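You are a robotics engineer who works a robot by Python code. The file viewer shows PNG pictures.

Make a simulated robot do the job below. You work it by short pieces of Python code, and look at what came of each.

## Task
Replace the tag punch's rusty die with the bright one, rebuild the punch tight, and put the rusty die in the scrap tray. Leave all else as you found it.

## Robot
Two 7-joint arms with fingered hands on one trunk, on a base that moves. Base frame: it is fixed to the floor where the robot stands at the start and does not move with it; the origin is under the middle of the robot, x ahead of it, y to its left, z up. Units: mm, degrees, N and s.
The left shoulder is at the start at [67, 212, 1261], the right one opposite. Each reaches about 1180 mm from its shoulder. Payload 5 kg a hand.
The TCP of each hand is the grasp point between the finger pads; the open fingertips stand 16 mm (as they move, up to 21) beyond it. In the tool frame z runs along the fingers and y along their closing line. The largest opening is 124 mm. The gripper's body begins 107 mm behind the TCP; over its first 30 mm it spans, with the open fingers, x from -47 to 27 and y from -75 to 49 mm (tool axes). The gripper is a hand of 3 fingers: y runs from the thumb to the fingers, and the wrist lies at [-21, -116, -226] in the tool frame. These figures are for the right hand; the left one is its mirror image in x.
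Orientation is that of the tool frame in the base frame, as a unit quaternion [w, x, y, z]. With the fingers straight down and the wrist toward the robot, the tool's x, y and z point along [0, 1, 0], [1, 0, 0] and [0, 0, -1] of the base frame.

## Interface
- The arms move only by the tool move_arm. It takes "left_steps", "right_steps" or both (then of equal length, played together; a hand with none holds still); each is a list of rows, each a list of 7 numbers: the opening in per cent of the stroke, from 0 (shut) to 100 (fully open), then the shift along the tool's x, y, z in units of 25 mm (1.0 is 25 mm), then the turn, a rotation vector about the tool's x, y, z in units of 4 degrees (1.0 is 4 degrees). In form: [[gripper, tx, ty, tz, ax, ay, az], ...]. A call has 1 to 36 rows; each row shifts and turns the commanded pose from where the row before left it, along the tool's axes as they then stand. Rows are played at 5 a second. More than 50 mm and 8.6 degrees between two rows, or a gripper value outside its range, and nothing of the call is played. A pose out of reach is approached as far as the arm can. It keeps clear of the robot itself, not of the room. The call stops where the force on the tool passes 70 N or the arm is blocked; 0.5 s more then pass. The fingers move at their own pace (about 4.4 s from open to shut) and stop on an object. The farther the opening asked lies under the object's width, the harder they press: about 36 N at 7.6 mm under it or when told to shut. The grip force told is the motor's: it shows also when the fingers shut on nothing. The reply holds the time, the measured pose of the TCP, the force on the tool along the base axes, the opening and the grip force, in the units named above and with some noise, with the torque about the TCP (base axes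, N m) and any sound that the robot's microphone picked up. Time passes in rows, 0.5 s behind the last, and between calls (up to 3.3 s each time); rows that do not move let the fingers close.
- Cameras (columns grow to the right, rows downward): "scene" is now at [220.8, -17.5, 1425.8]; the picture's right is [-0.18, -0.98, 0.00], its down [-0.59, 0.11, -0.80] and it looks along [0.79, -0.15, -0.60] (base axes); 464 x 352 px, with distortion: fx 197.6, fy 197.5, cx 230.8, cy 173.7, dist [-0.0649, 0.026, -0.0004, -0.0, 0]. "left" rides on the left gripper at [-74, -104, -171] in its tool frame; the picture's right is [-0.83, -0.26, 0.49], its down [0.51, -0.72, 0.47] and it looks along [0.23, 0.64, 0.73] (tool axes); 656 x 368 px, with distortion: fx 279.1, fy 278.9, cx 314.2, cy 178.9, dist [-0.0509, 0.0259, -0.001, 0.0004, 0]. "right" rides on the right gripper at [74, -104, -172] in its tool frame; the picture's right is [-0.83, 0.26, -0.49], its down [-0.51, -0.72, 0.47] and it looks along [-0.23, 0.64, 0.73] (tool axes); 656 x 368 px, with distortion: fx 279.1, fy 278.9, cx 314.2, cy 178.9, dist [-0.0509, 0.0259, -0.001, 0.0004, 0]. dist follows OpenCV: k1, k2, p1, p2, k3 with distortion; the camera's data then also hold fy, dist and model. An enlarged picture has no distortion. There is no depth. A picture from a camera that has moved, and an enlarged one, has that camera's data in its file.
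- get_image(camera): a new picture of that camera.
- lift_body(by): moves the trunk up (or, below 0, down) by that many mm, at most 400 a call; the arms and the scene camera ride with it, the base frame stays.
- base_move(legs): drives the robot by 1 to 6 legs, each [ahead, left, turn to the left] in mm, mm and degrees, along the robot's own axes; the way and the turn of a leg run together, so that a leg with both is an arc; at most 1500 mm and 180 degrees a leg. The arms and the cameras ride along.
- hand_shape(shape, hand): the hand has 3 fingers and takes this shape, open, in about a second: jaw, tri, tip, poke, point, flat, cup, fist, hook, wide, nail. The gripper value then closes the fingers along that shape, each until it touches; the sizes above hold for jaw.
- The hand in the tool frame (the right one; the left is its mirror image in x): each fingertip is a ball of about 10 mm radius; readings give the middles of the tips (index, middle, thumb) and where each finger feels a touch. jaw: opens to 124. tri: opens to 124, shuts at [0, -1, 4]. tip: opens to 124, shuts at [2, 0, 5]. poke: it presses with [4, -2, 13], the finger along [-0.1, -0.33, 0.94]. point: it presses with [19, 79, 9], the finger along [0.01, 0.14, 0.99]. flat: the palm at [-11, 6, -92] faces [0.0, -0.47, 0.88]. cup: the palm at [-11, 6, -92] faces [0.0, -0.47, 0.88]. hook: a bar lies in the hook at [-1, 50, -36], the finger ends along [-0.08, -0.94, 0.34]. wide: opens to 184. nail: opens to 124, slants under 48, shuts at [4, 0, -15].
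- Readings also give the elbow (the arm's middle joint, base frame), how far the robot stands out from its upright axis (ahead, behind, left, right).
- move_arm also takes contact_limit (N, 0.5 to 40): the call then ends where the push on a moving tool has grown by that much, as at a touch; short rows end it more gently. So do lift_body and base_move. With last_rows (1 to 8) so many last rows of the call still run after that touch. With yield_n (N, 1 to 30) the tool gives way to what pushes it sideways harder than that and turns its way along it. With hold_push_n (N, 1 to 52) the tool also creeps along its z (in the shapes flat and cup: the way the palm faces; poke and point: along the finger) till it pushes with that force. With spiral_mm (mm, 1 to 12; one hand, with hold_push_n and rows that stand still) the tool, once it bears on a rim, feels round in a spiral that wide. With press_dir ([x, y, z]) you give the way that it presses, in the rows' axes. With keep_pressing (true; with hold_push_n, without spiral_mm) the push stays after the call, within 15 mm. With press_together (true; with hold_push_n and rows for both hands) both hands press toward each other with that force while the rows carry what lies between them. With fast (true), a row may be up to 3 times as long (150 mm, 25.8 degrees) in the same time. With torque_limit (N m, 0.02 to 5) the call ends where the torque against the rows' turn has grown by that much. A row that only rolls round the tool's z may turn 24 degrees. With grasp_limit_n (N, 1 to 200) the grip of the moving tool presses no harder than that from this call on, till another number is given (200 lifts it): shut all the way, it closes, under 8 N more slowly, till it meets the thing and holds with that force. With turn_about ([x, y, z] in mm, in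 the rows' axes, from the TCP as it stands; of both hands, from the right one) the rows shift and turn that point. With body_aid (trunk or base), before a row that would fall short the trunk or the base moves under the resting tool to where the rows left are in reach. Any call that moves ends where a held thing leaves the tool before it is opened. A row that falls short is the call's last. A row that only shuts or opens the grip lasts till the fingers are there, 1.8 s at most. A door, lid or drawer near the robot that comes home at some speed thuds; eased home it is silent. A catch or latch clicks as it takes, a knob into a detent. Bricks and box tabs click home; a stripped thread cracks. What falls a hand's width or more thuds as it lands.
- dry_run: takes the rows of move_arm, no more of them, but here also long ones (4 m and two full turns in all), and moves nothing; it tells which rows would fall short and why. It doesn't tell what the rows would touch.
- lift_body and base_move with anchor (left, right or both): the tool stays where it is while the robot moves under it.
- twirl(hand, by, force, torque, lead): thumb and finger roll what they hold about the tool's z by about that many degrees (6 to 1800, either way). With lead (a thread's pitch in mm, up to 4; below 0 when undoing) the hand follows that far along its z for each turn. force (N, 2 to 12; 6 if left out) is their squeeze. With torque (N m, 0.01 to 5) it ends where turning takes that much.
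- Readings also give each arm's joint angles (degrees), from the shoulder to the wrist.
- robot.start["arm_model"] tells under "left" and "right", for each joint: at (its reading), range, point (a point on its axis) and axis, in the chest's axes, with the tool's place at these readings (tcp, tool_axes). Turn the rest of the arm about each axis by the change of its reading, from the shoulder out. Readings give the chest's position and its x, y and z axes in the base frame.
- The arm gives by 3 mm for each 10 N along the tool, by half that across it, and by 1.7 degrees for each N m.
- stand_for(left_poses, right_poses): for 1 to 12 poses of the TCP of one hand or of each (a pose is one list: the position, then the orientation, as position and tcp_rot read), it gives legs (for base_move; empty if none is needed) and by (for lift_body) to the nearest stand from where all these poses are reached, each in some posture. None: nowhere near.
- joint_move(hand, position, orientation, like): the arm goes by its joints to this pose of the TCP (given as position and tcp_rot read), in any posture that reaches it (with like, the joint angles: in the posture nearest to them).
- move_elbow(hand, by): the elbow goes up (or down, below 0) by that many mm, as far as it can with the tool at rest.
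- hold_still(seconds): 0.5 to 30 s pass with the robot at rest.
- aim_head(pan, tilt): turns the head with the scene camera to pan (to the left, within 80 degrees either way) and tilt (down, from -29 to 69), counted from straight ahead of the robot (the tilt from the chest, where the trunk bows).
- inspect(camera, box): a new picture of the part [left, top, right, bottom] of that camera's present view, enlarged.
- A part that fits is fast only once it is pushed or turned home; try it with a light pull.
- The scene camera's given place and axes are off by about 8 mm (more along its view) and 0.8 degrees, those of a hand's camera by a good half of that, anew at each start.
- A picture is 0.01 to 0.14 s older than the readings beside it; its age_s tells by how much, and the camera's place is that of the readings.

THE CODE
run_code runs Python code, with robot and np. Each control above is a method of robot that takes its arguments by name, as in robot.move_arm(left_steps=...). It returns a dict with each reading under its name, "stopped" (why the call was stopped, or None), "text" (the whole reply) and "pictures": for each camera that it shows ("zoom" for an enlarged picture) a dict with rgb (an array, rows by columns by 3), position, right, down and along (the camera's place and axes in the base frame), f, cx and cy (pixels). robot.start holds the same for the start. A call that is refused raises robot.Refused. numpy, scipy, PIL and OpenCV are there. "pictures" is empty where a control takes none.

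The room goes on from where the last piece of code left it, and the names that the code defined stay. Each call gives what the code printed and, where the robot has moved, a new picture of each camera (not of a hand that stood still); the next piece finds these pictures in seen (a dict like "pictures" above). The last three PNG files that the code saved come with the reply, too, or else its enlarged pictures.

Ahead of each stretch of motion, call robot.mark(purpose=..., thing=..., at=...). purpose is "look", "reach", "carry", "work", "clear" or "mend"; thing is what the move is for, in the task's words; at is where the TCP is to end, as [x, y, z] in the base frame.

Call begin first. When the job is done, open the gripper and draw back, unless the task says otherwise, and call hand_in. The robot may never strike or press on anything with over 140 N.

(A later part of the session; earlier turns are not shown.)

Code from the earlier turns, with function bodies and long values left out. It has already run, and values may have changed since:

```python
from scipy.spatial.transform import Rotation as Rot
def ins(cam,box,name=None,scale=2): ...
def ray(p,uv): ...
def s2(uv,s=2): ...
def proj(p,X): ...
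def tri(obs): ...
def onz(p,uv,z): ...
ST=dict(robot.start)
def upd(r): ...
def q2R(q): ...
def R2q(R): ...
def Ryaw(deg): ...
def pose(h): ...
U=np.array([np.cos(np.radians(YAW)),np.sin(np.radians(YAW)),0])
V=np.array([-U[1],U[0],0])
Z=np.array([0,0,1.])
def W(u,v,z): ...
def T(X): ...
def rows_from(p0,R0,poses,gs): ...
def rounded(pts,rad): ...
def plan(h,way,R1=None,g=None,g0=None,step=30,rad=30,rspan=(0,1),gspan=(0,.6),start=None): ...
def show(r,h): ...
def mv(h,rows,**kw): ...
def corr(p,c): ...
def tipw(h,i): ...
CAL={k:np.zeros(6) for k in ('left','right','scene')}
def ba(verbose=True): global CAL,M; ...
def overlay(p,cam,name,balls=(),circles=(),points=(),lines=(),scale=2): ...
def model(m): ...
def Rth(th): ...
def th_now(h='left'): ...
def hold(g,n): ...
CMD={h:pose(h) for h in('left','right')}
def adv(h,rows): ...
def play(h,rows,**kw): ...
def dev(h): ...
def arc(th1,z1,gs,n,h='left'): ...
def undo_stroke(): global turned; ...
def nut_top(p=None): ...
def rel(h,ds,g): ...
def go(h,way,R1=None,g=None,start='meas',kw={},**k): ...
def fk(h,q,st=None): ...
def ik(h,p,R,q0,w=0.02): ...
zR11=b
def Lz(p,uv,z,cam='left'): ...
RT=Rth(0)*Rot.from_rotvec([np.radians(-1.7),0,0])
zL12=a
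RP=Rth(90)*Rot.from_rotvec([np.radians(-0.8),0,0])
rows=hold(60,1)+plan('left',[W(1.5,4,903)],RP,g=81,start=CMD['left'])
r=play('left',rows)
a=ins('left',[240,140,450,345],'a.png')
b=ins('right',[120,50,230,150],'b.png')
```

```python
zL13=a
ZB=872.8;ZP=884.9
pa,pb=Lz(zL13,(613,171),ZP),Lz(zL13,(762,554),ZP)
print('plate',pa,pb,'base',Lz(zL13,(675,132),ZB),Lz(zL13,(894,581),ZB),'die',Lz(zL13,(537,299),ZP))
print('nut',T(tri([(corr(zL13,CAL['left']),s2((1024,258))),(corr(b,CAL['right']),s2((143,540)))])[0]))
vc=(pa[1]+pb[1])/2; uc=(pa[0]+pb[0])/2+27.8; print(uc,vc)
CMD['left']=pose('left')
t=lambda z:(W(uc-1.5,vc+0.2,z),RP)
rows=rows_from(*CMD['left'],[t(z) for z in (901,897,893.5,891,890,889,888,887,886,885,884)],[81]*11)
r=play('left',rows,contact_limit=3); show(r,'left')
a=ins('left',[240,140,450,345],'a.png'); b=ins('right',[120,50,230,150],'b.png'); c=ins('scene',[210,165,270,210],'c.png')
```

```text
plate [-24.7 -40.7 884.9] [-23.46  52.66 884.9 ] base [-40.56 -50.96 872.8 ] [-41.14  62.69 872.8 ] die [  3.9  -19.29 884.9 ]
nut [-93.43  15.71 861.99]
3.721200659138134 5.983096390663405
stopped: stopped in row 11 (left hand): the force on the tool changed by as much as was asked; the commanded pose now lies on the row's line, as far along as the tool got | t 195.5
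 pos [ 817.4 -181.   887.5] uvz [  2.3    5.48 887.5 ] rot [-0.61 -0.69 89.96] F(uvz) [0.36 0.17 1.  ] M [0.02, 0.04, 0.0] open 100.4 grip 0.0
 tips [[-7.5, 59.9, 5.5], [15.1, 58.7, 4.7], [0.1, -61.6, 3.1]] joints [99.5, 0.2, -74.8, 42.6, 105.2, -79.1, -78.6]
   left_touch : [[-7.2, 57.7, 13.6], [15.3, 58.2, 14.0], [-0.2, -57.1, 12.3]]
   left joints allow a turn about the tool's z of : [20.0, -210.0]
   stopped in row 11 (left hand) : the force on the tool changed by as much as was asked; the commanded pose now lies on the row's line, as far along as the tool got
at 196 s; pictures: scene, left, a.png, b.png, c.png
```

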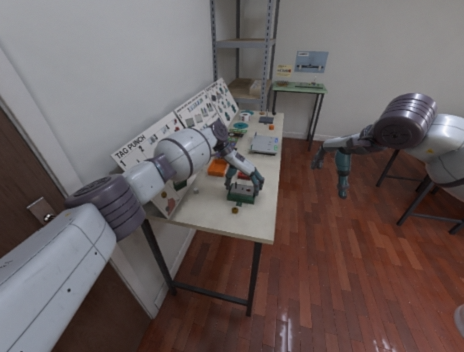

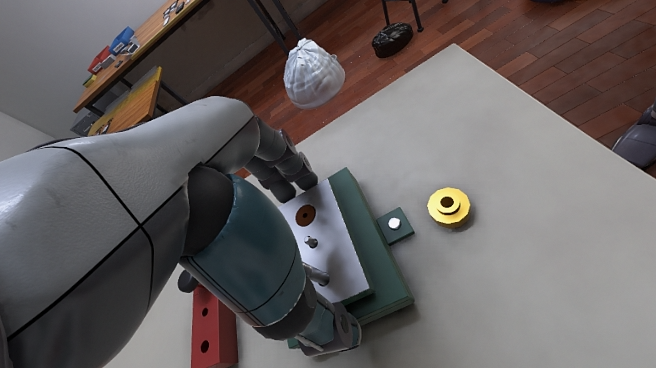

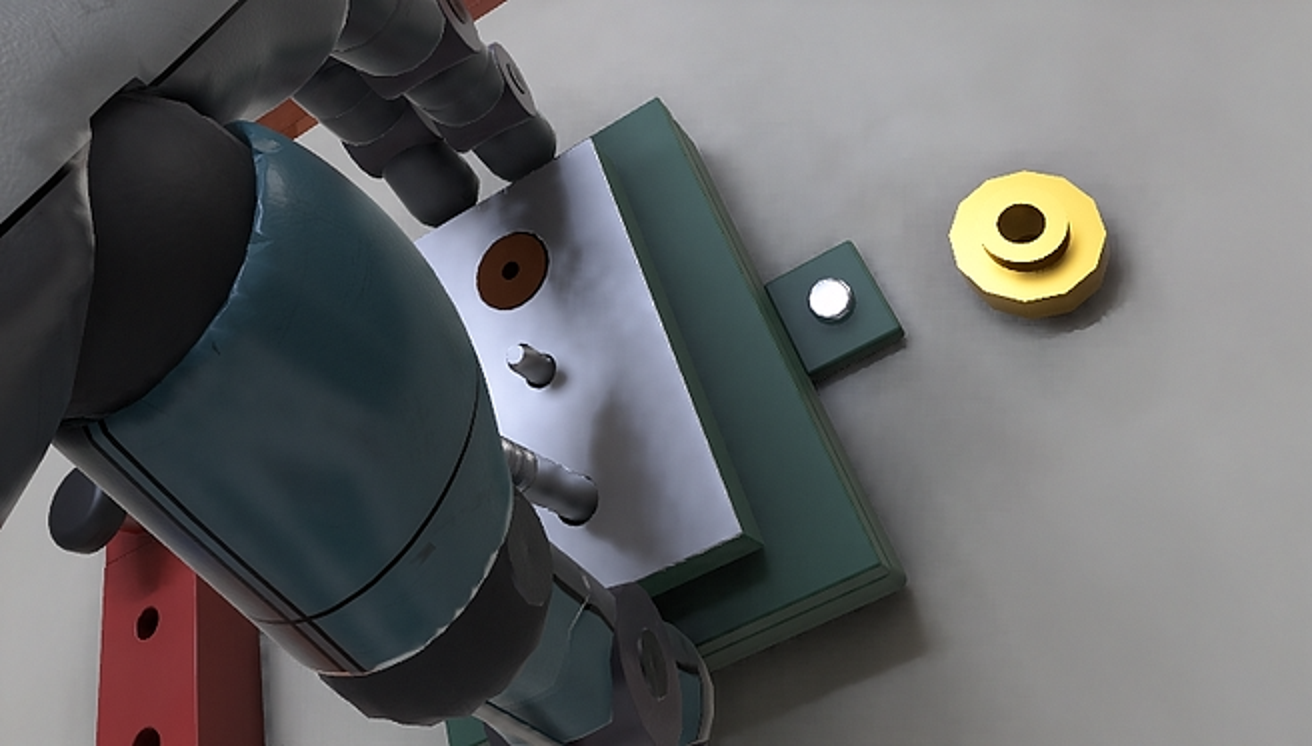

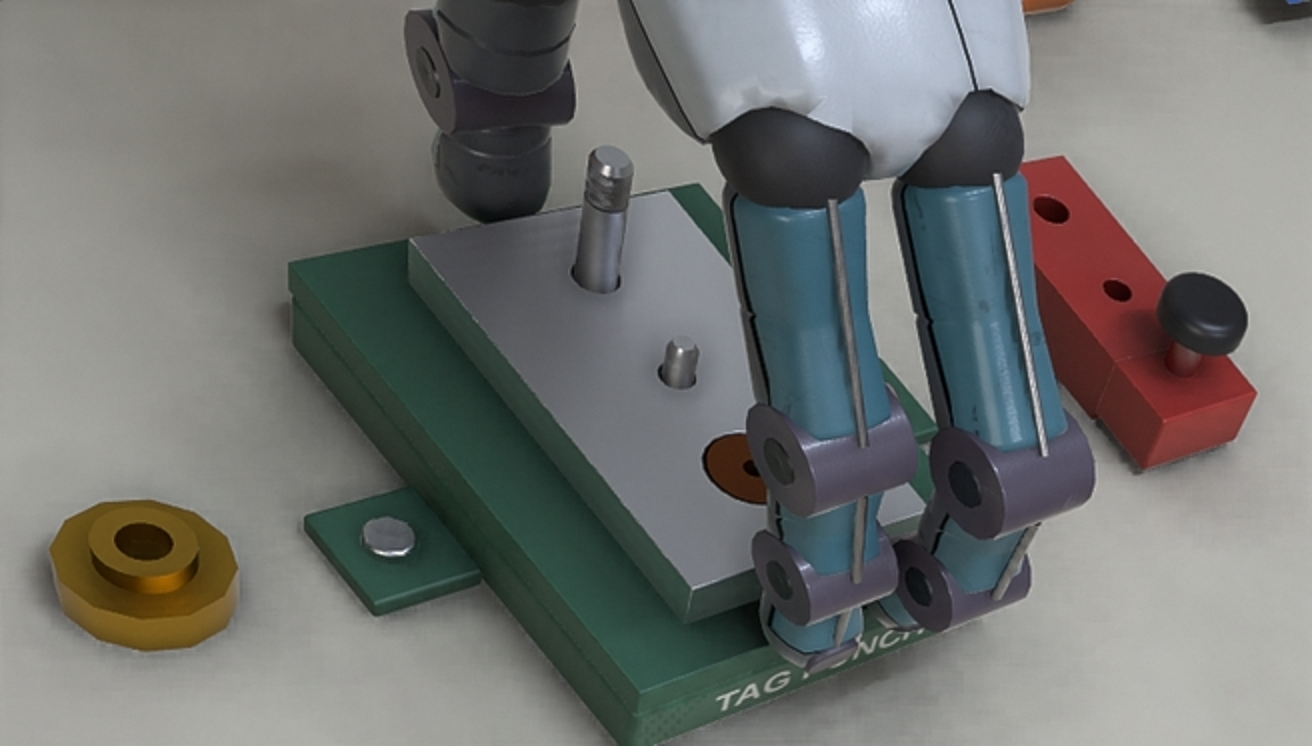

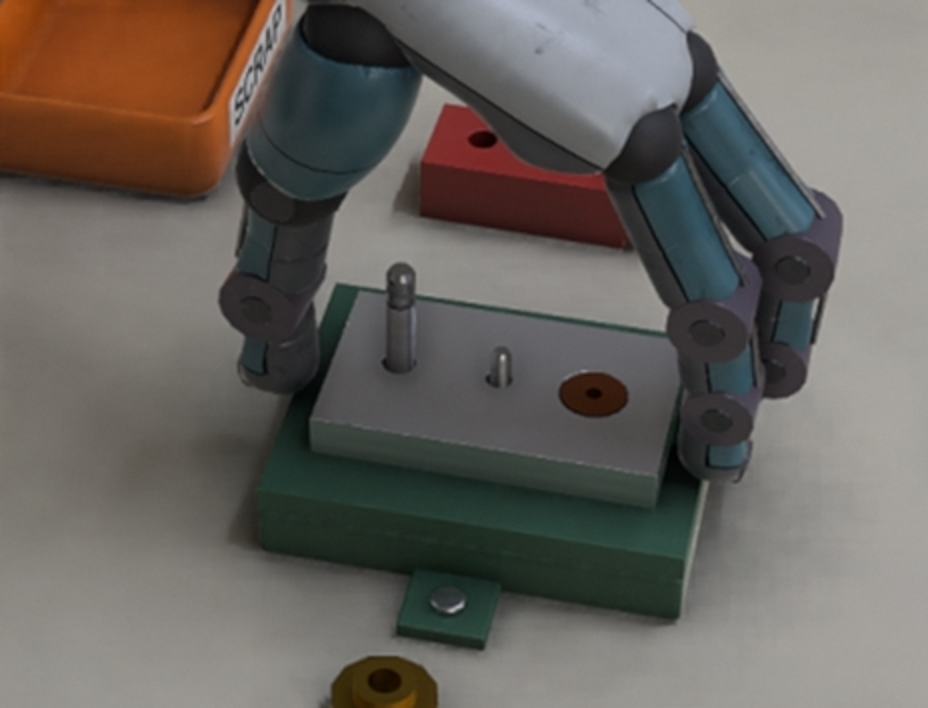

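```python
r=play('left',hold(0,5),grasp_limit_n=18); show(r,'left')
a=ins('left',[240,140,450,345],'a.png'); c=ins('scene',[210,165,270,210],'c.png')
```

```text
stopped: None | t 197.7
 pos [ 816.9 -180.4  887.9] uvz [  1.59   5.82 887.9 ] rot [-0.47 -0.45 90.07] F(uvz) [ 0.34 -0.73  2.3 ] M [0.08, -0.06, -0.04] open 91.8 grip 17.5
 tips [[-9.1, 55.2, 5.1], [15.7, 57.7, 5.2], [0.0, -54.3, 4.1]] joints [99.6, 0.2, -74.8, 42.7, 105.1, -79.1, -78.5]
   left_mean force : [0.33, -0.07, 2.13]
   left_touch : [[-9.4, 47.7, 5.6], [19.7, 55.7, 13.9], [0.0, -46.6, 5.7]]
   right_mean force : [0.0, -0.11, -0.09]
   left joints allow a turn about the tool's z of : [20.0, -210.0]
at 198 s; pictures: scene, left, a.png, c.png
```

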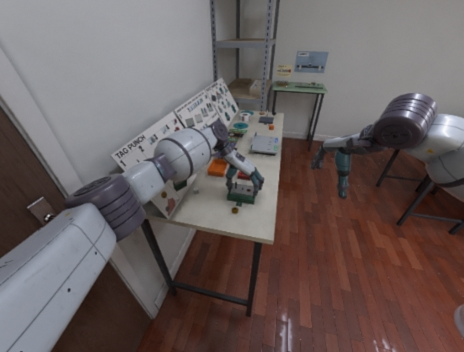

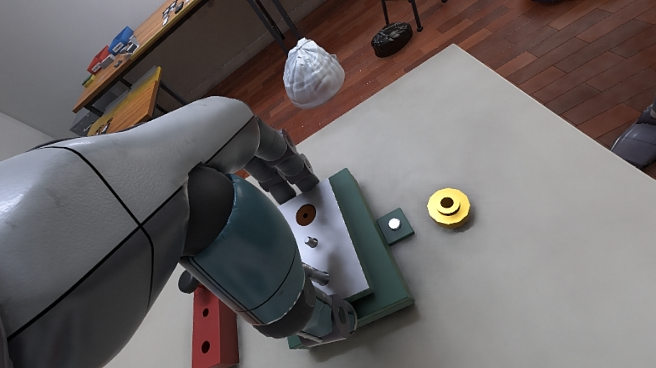

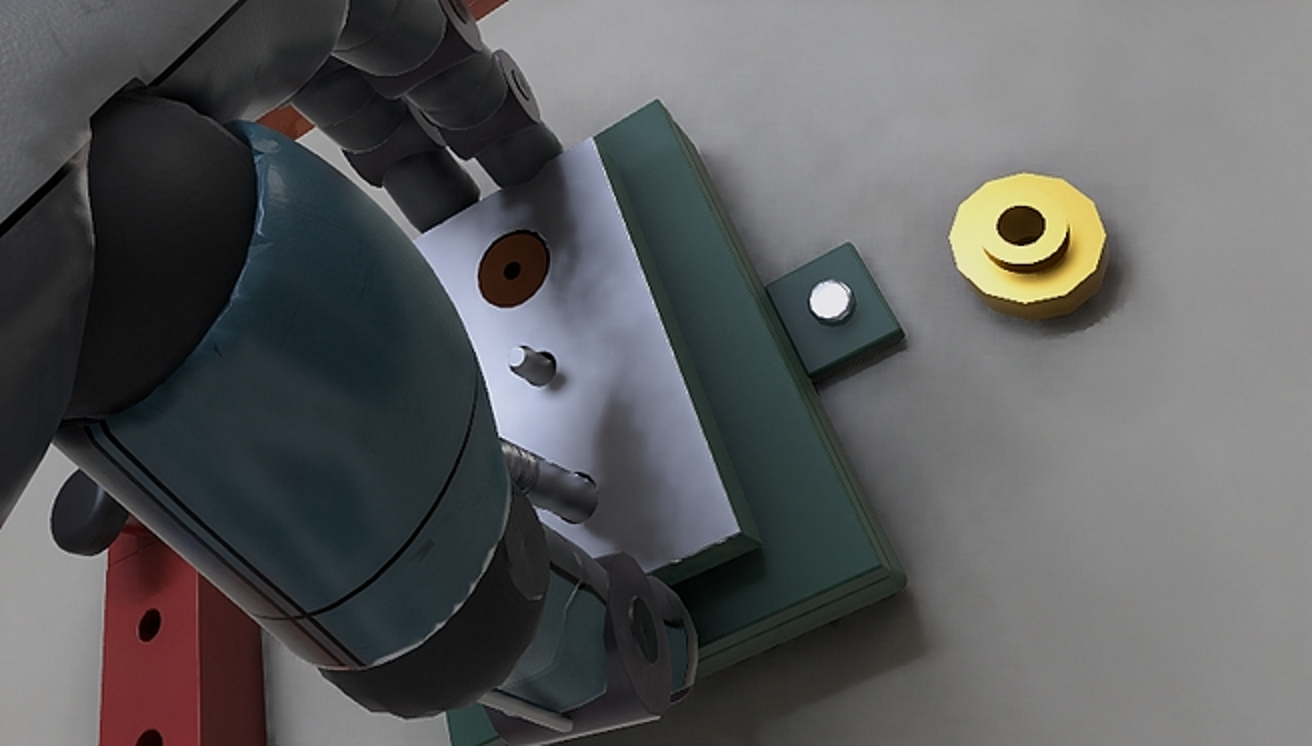

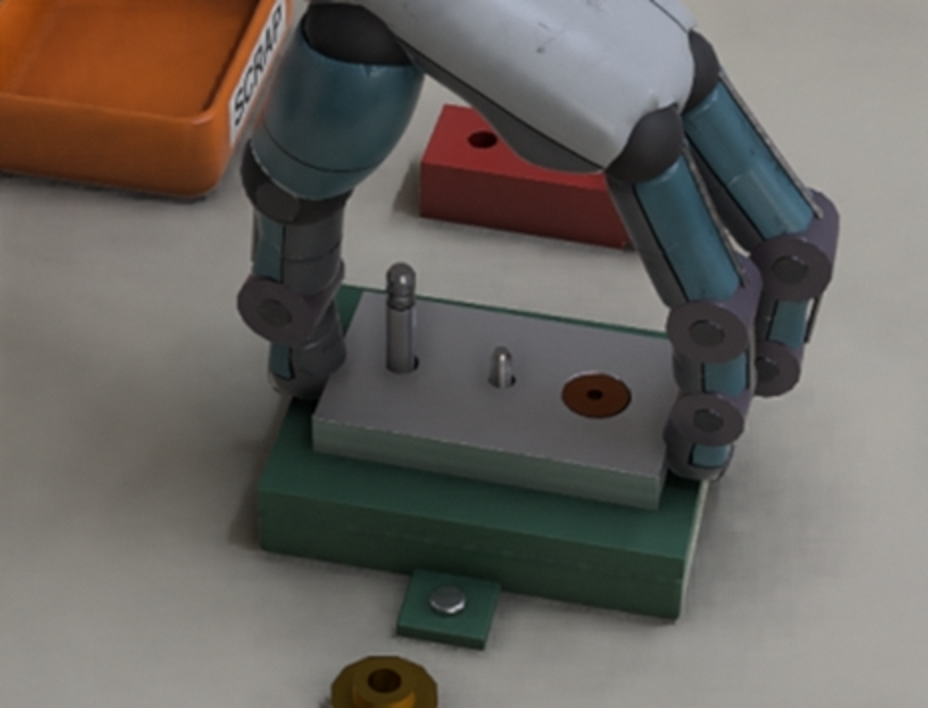

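```python
zLp0=a; PLATE_GRIP=pose('left')
robot.mark(purpose='carry',thing='die plate of the tag punch',at=list(W(129,24,885)))
r=play('left',rel('left',[Z*.8,Z*1,Z*1,Z*.7],0),contact_limit=16); show(r,'left')
a=ins('left',[240,140,450,345],'a.png'); c=ins('scene',[210,165,270,210],'c.png')
```

```text
stopped: None | t 199.0
 pos [ 817.2 -181.3  888.9] uvz [  2.24   5.13 888.9 ] rot [-0.4  -0.56 90.18] F(uvz) [-1.79 -1.83 -3.  ] M [0.11, -0.02, -0.09] open 92.0 grip 18.1
 tips [[-9.1, 55.2, 5.1], [16.6, 58.4, 4.9], [-0.6, -53.3, 4.0]] joints [99.7, 0.2, -74.8, 42.6, 105.1, -79.4, -78.5]
   left_touch : [[-9.2, 49.3, 4.9], [18.6, 56.6, 14.3], [0.1, -45.7, 3.6]]
   left joints allow a turn about the tool's z of : [20.0, -210.0]
at 199 s; pictures: scene, a.png, c.png
```

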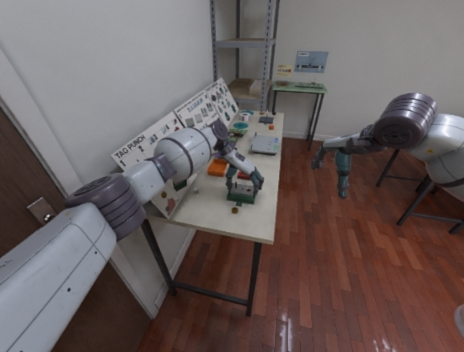

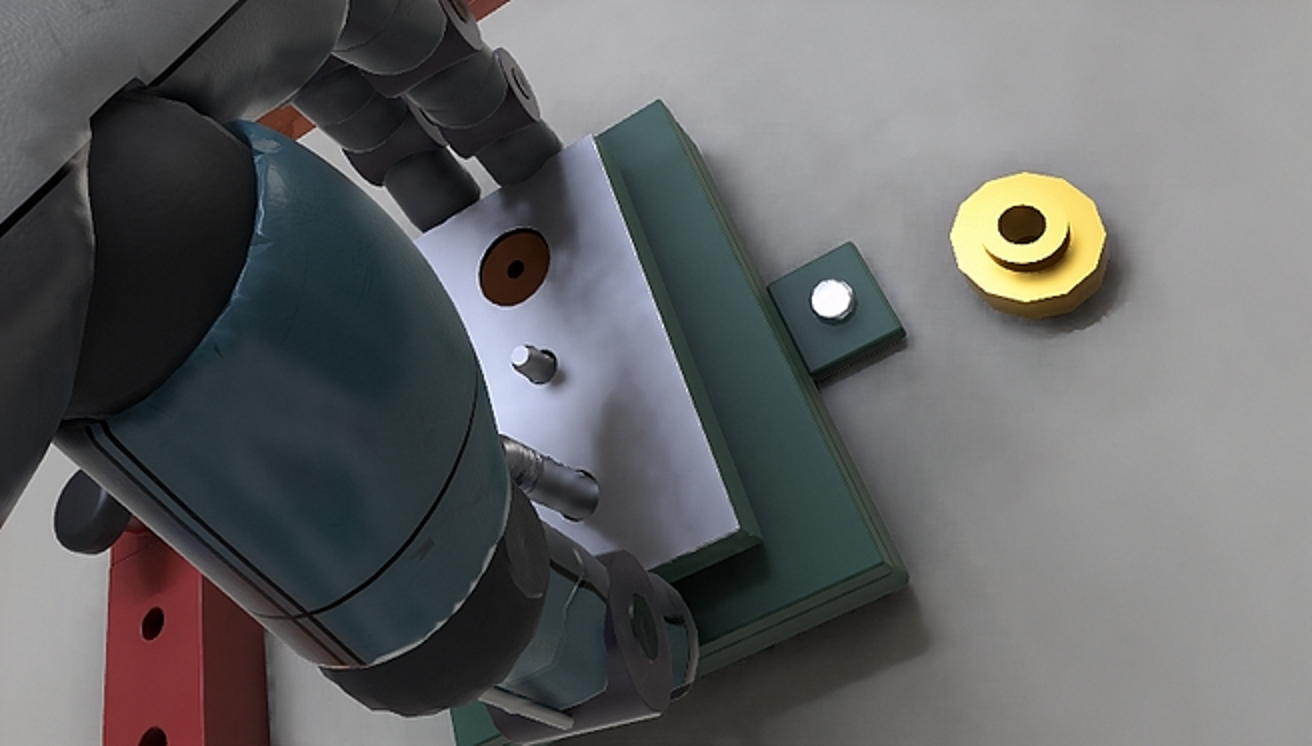

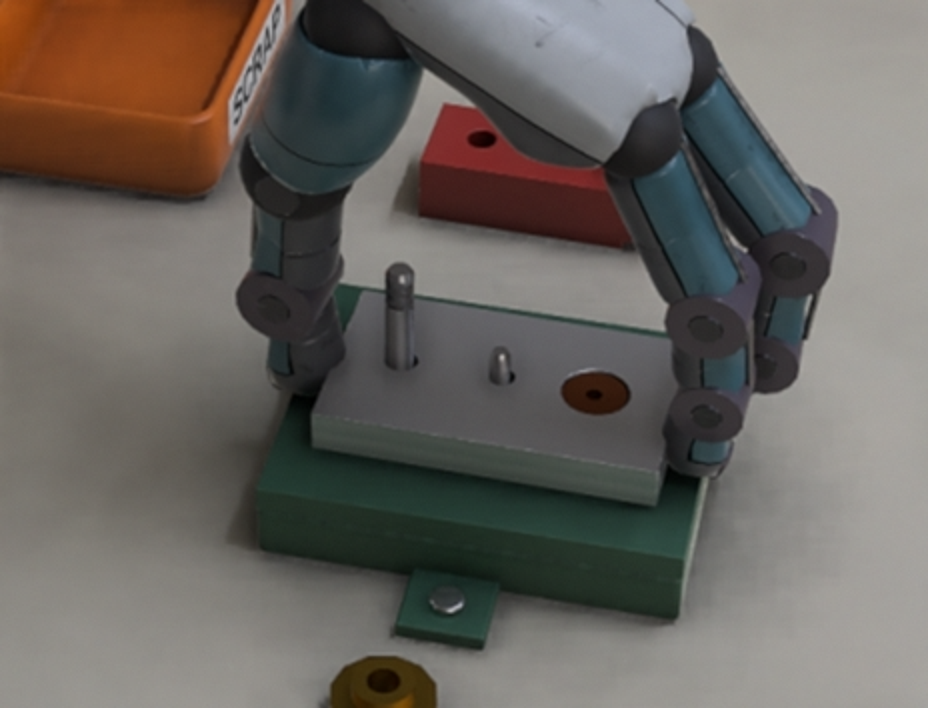

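```python
r=play('left',rel('left',[Z*1.2,Z*1.5,Z*2,Z*2.5,Z*3],0),contact_limit=16); show(r,'left')
a=ins('left',[240,140,450,345],'a.png'); c=ins('scene',[210,165,270,210],'c.png')
```

```text
stopped: None | t 200.4
 pos [ 817.6 -181.1  900. ] uvz [  2.52   5.48 900.  ] rot [-0.58 -0.52 89.82] F(uvz) [ 0.01  0.45 -2.  ] M [-0.02, 0.0, 0.04] open 91.2 grip 18.1
 tips [[-9.1, 55.2, 5.1], [15.5, 56.2, 5.0], [-0.6, -53.3, 4.0]] joints [100.1, 0.4, -74.3, 43.2, 105.1, -79.7, -77.8]
   left_touch : [[-8.6, 48.1, 5.0], [16.1, 48.7, 4.8], [-0.1, -45.6, 4.3]]
   left joints allow a turn about the tool's z of : [20.0, -210.0]
at 200 s; pictures: scene, left, a.png, c.png
```

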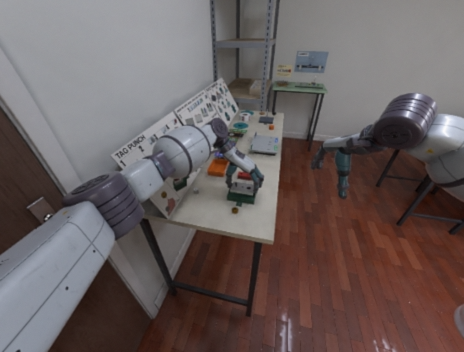

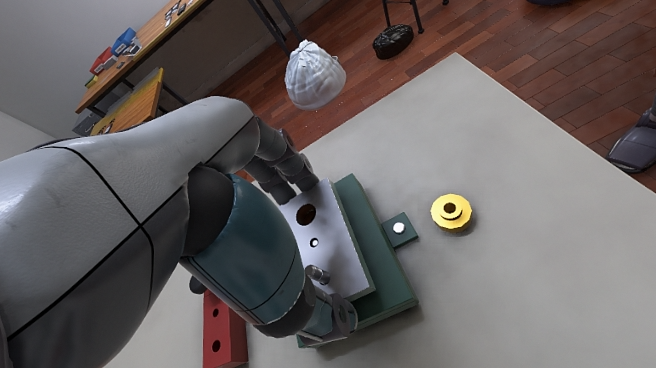

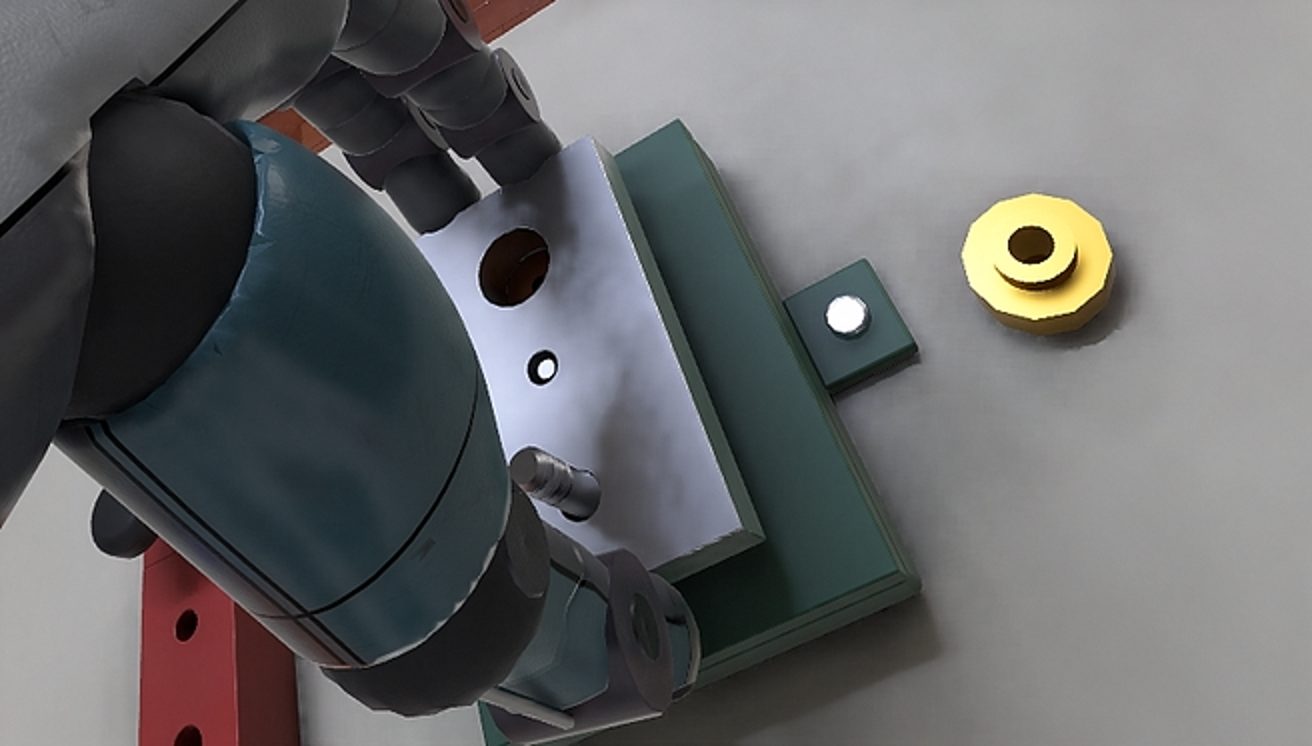

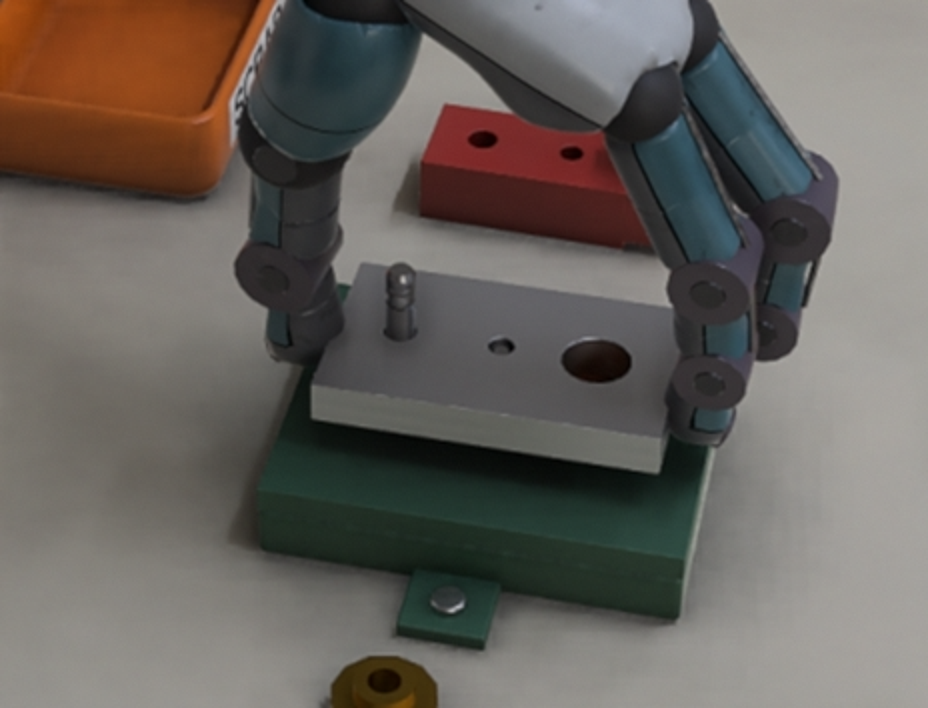

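```python
zLp1=a
print('head holes',Lz(zR11,(1116,290),869.7,'right'),Lz(zL13,(189,634),869.7))
r=play('left',rel('left',[Z*3,Z*4]+[Z*5]*7,0),contact_limit=10); show(r,'left')
assert not r['stopped']
zLp2=ins('left',[240,140,450,345],'c.png')
RP0=Rth(0)*Rot.from_rotvec([np.radians(-0.8),0,0])
r=go('left',[W(129,24.5,955),W(129,24.5,893)],RP0,g=0,step=14,rad=45,rspan=(0,.75))
a=ins('left',[240,140,450,345],'a.png'); b=ins('right',[170,30,300,130],'b.png')
```

```text
head holes [127.52   6.71 869.7 ] [128.85   7.48 869.7 ]
stopped: None | t 202.7
 pos [ 819.  -181.1  942.5] uvz [  3.79   6.07 942.5 ] rot [-0.58 -0.52 89.82] F(uvz) [-0.12 -0.94 -1.1 ] M [-0.04, -0.05, 0.05] open 91.5 grip 18.1
 tips [[-9.1, 55.2, 5.1], [15.6, 56.4, 4.7], [-0.6, -53.3, 4.0]] joints [102.1, 1.2, -72.7, 45.5, 105.0, -81.7, -75.0]
   left_touch : [[-9.4, 47.6, 5.3], [14.7, 49.3, 5.2], [0.1, -45.1, 3.5]]
   left joints allow a turn about the tool's z of : [20.0, -210.0]
stopped: None | t 208.8
 pos [ 939.  -217.7  892.5] uvz [128.01  23.61 892.5 ] rot [-1.03 -0.52  0.07] F(uvz) [-1.4  -0.54 -1.5 ] M [-0.03, 0.01, -0.01] open 91.5 grip 18.1
 tips [[-9.1, 55.2, 5.1], [15.6, 56.4, 4.7], [-0.6, -53.3, 4.0]] joints [105.4, -0.6, -91.1, 49.8, 62.8, -49.5, 34.6]
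   left_touch : [[-8.9, 48.1, 5.8], [15.3, 48.4, 5.3], [0.3, -45.9, 4.2]]
   left joints allow a turn about the tool's z of : [40.0, -60.0]
at 209 s; pictures: scene, left, c.png, a.png, b.png
```

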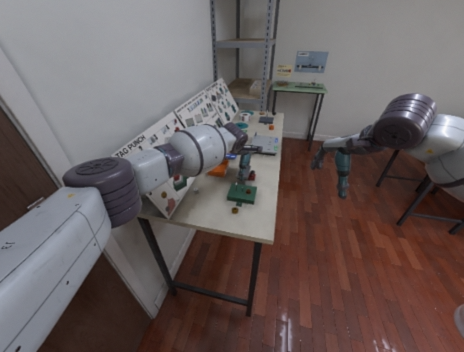

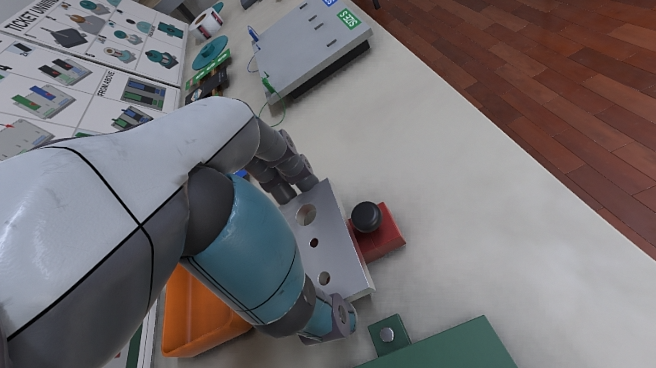

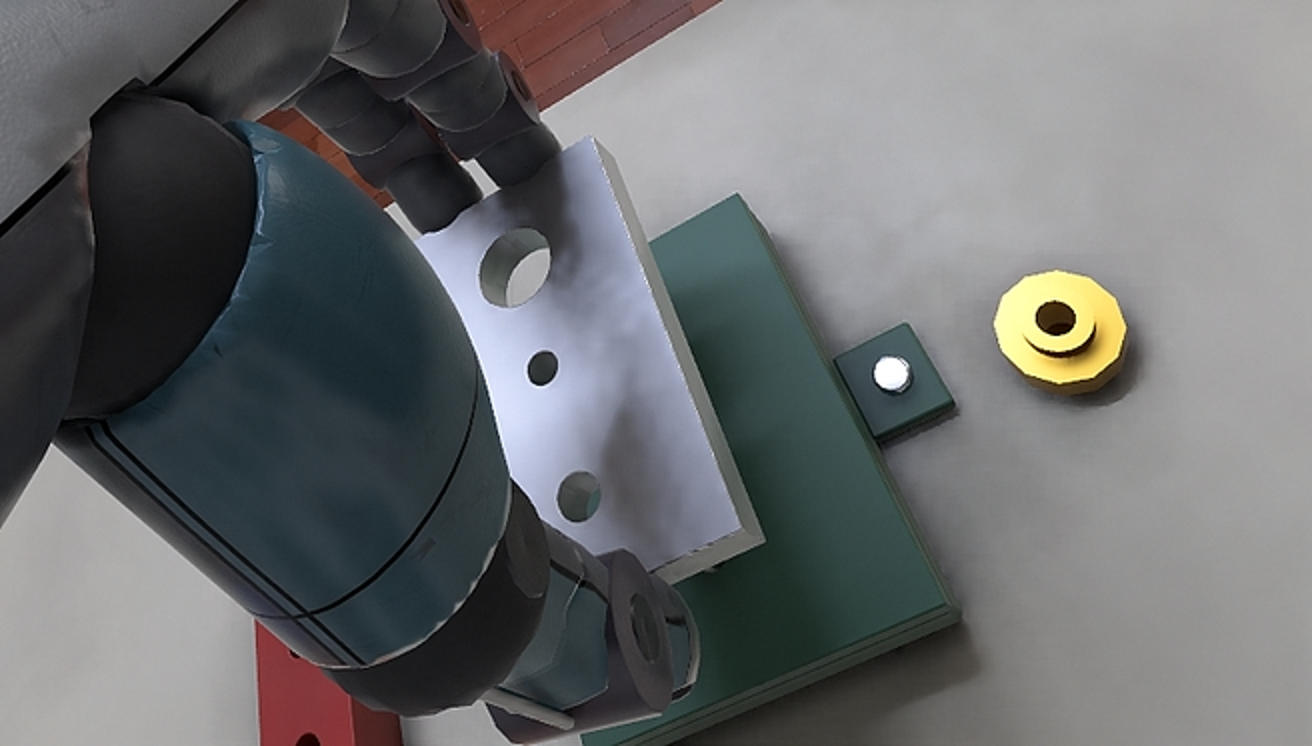

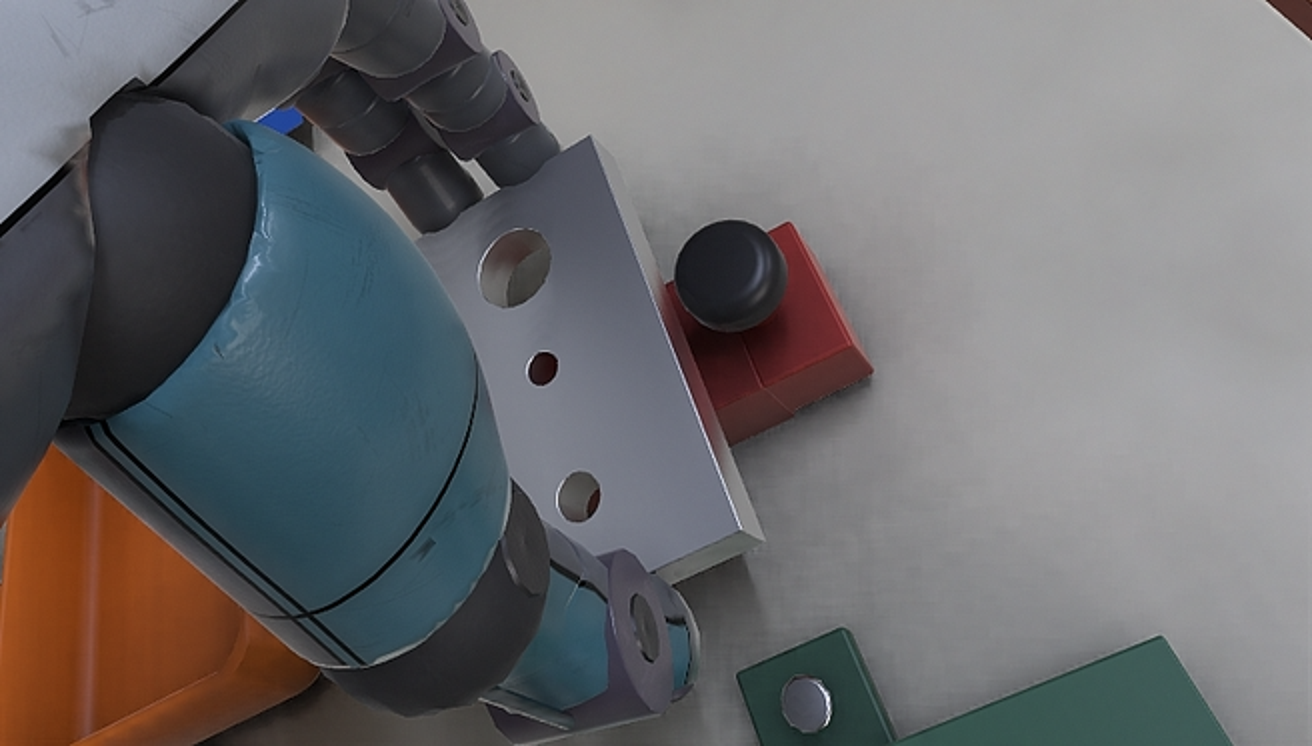

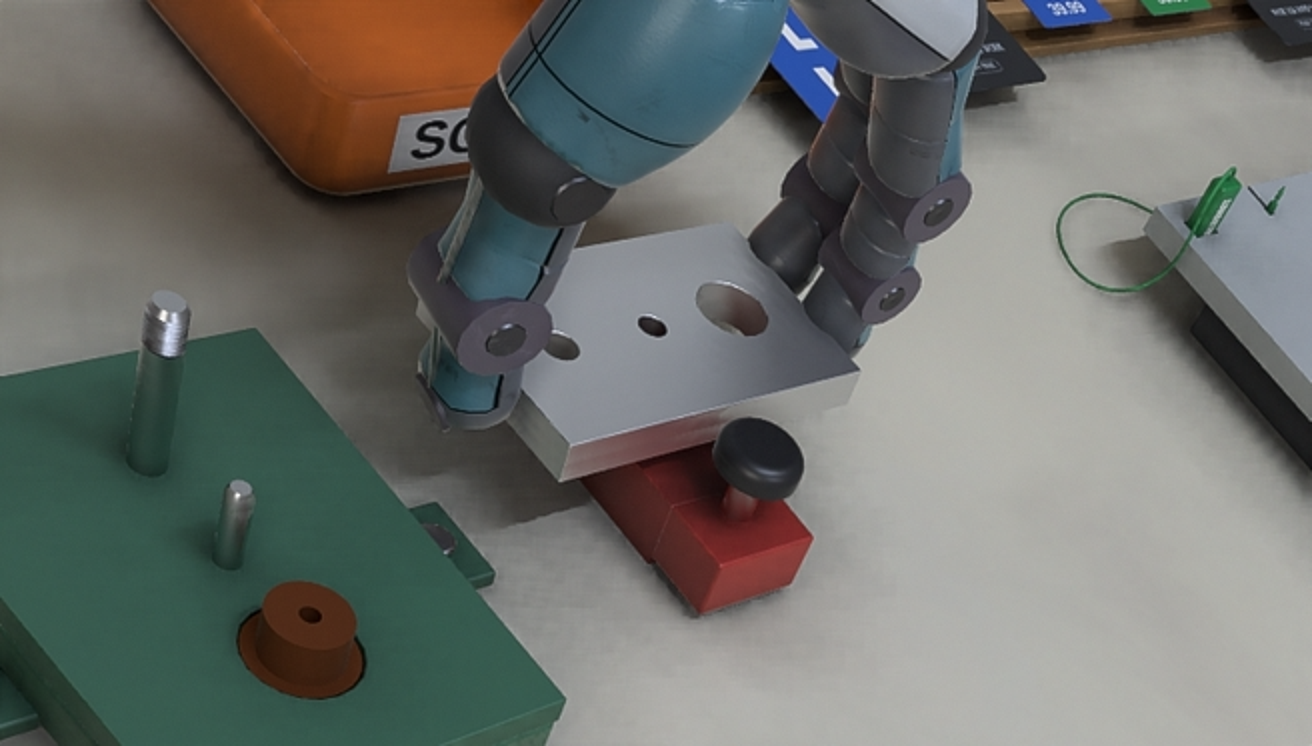

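```python
zR14=b
r=play('left',rel('left',[-Z*2.5+U*.7+V*.5,-Z*2.5]+[-Z*1]*9,0),contact_limit=3); show(r,'left')
a=ins('left',[240,140,450,345],'a.png'); b=ins('right',[170,30,300,130],'b.png')
```

```text
stopped: stopped in row 7 (left hand): the force on the tool changed by as much as was asked; the commanded pose now lies on the row's line, as far along as the tool got | t 210.7
 pos [ 938.1 -218.4  886.7] uvz [127.49  22.6  886.7 ] rot [-0.83 -0.4   0.07] F(uvz) [ 0.69 -1.    1.1 ] M [0.04, -0.01, -0.03] open 91.5 grip 18.0
 tips [[-9.1, 55.2, 5.1], [15.6, 56.4, 4.7], [-0.6, -53.3, 4.0]] joints [104.8, -0.9, -91.1, 49.2, 62.4, -49.1, 34.5]
   left_touch : [[-9.4, 47.2, 5.3], [14.9, 49.0, 5.0], [0.0, -46.0, 3.3]]
   left joints allow a turn about the tool's z of : [40.0, -60.0]
   stopped in row 7 (left hand) : the force on the tool changed by as much as was asked; the commanded pose now lies on the row's line, as far along as the tool got
at 211 s; pictures: scene, left, a.png, b.png
```

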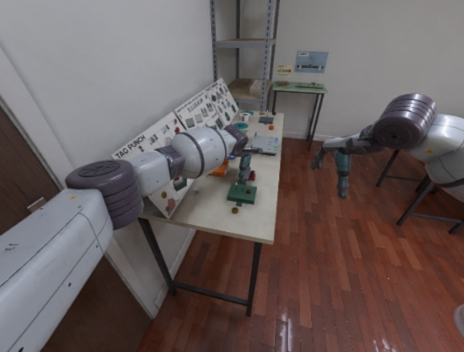

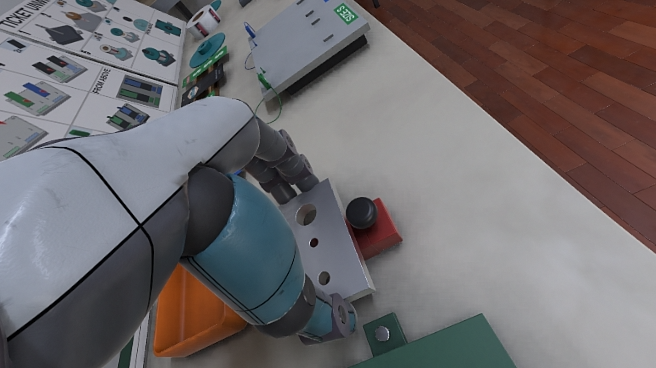

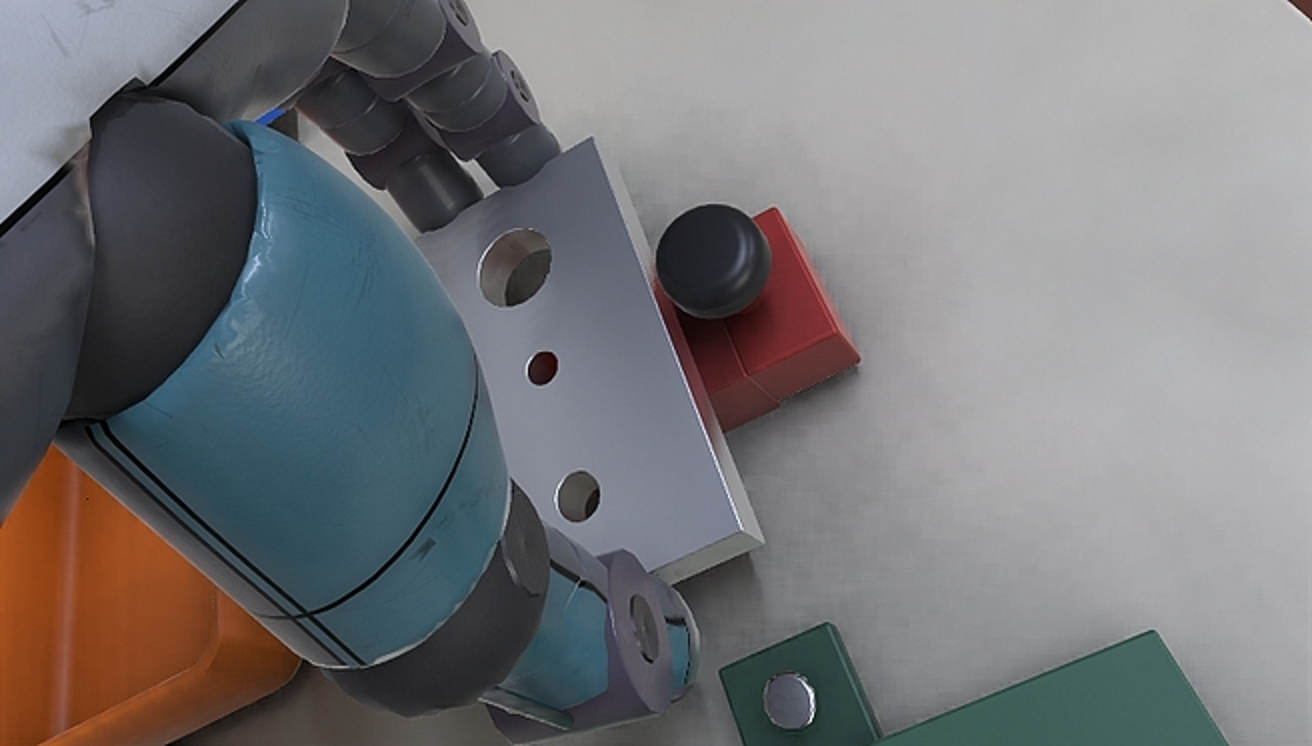

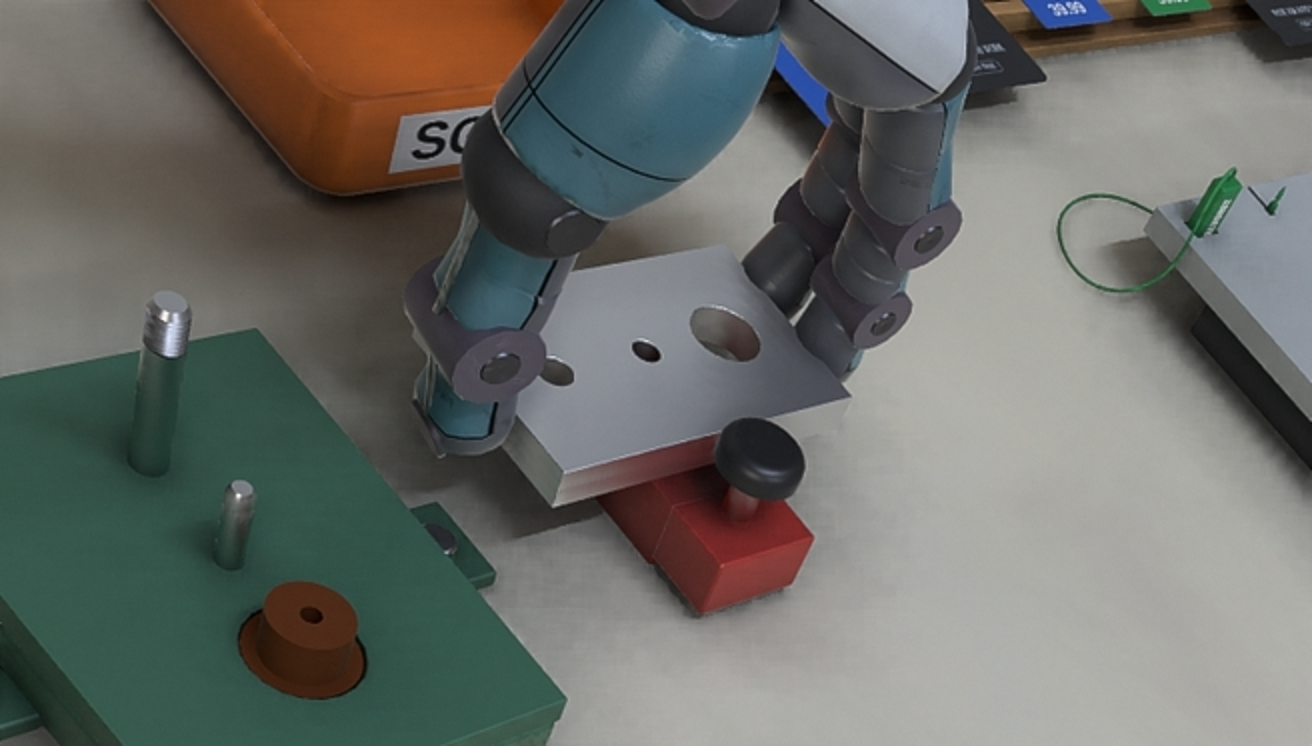

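```python
def LR(pl,ul,pr,ur):
    X,e=tri([(corr(pl,CAL['left']),s2(ul)),(corr(pr,CAL['right']),s2(ur))]); return T(X),e
print('head top',LR(a,(774,207),b,(813,538)),LR(a,(838,332),b,(720,569)))
print('plate top',LR(a,(593,137),b,(850,396)),LR(a,(741,528),b,(564,470)),'bottom',LR(a,(765,543),b,(557,506)))
print('base',LR(a,(1155,630),b,(566,700)))
print('die R',[Lz(b,(311,615),z,'right') for z in (884,885,886)])
```

```text
head top (array([143.85, -32.92, 868.18]), [0.6, 0.6]) (array([112.41, -32.4 , 867.53]), [0.4, 0.4])
plate top (array([175.31,  -4.86, 882.14]), [0.6, 0.6]) (array([ 82.46,  -3.02, 881.41]), [0.4, 0.4]) bottom (array([ 82.23,  -3.86, 870.44]), [0.3, 0.3])
base (array([ 47.87, -53.01, 870.78]), [0.3, 0.3])
die R [array([  2.13, -21.6 , 884.  ]), array([  1.51, -22.25, 885.  ]), array([  0.9, -22.9, 886. ])]
at 211 s; pictures: none, as the robot has not moved
```

```python
print('step',LR(a,(748,376),b,(676,504)),'step bottom',LR(a,(780,405),b,(654,564)),'front bottom',LR(a,(860,362),b,(703,612)))
print('knob',LR(a,(708,258),b,(760,450)))
c=ins('scene',[228,160,262,186],'a.png'); d=ins('right',[205,70,265,110],'b.png'); e=ins('left',[335,190,410,270],'c.png')
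```

```text
step (array([111.49, -13.44, 871.2 ]), [0.0, 0.0]) step bottom (array([113.11, -12.95, 847.68]), [0.1, 0.1]) front bottom (array([112.22, -32.56, 851.33]), [0.1, 0.1])
knob (array([126.68, -19.23, 891.49]), [0.3, 0.3])
at 211 s; pictures: a.png, b.png, c.png
```

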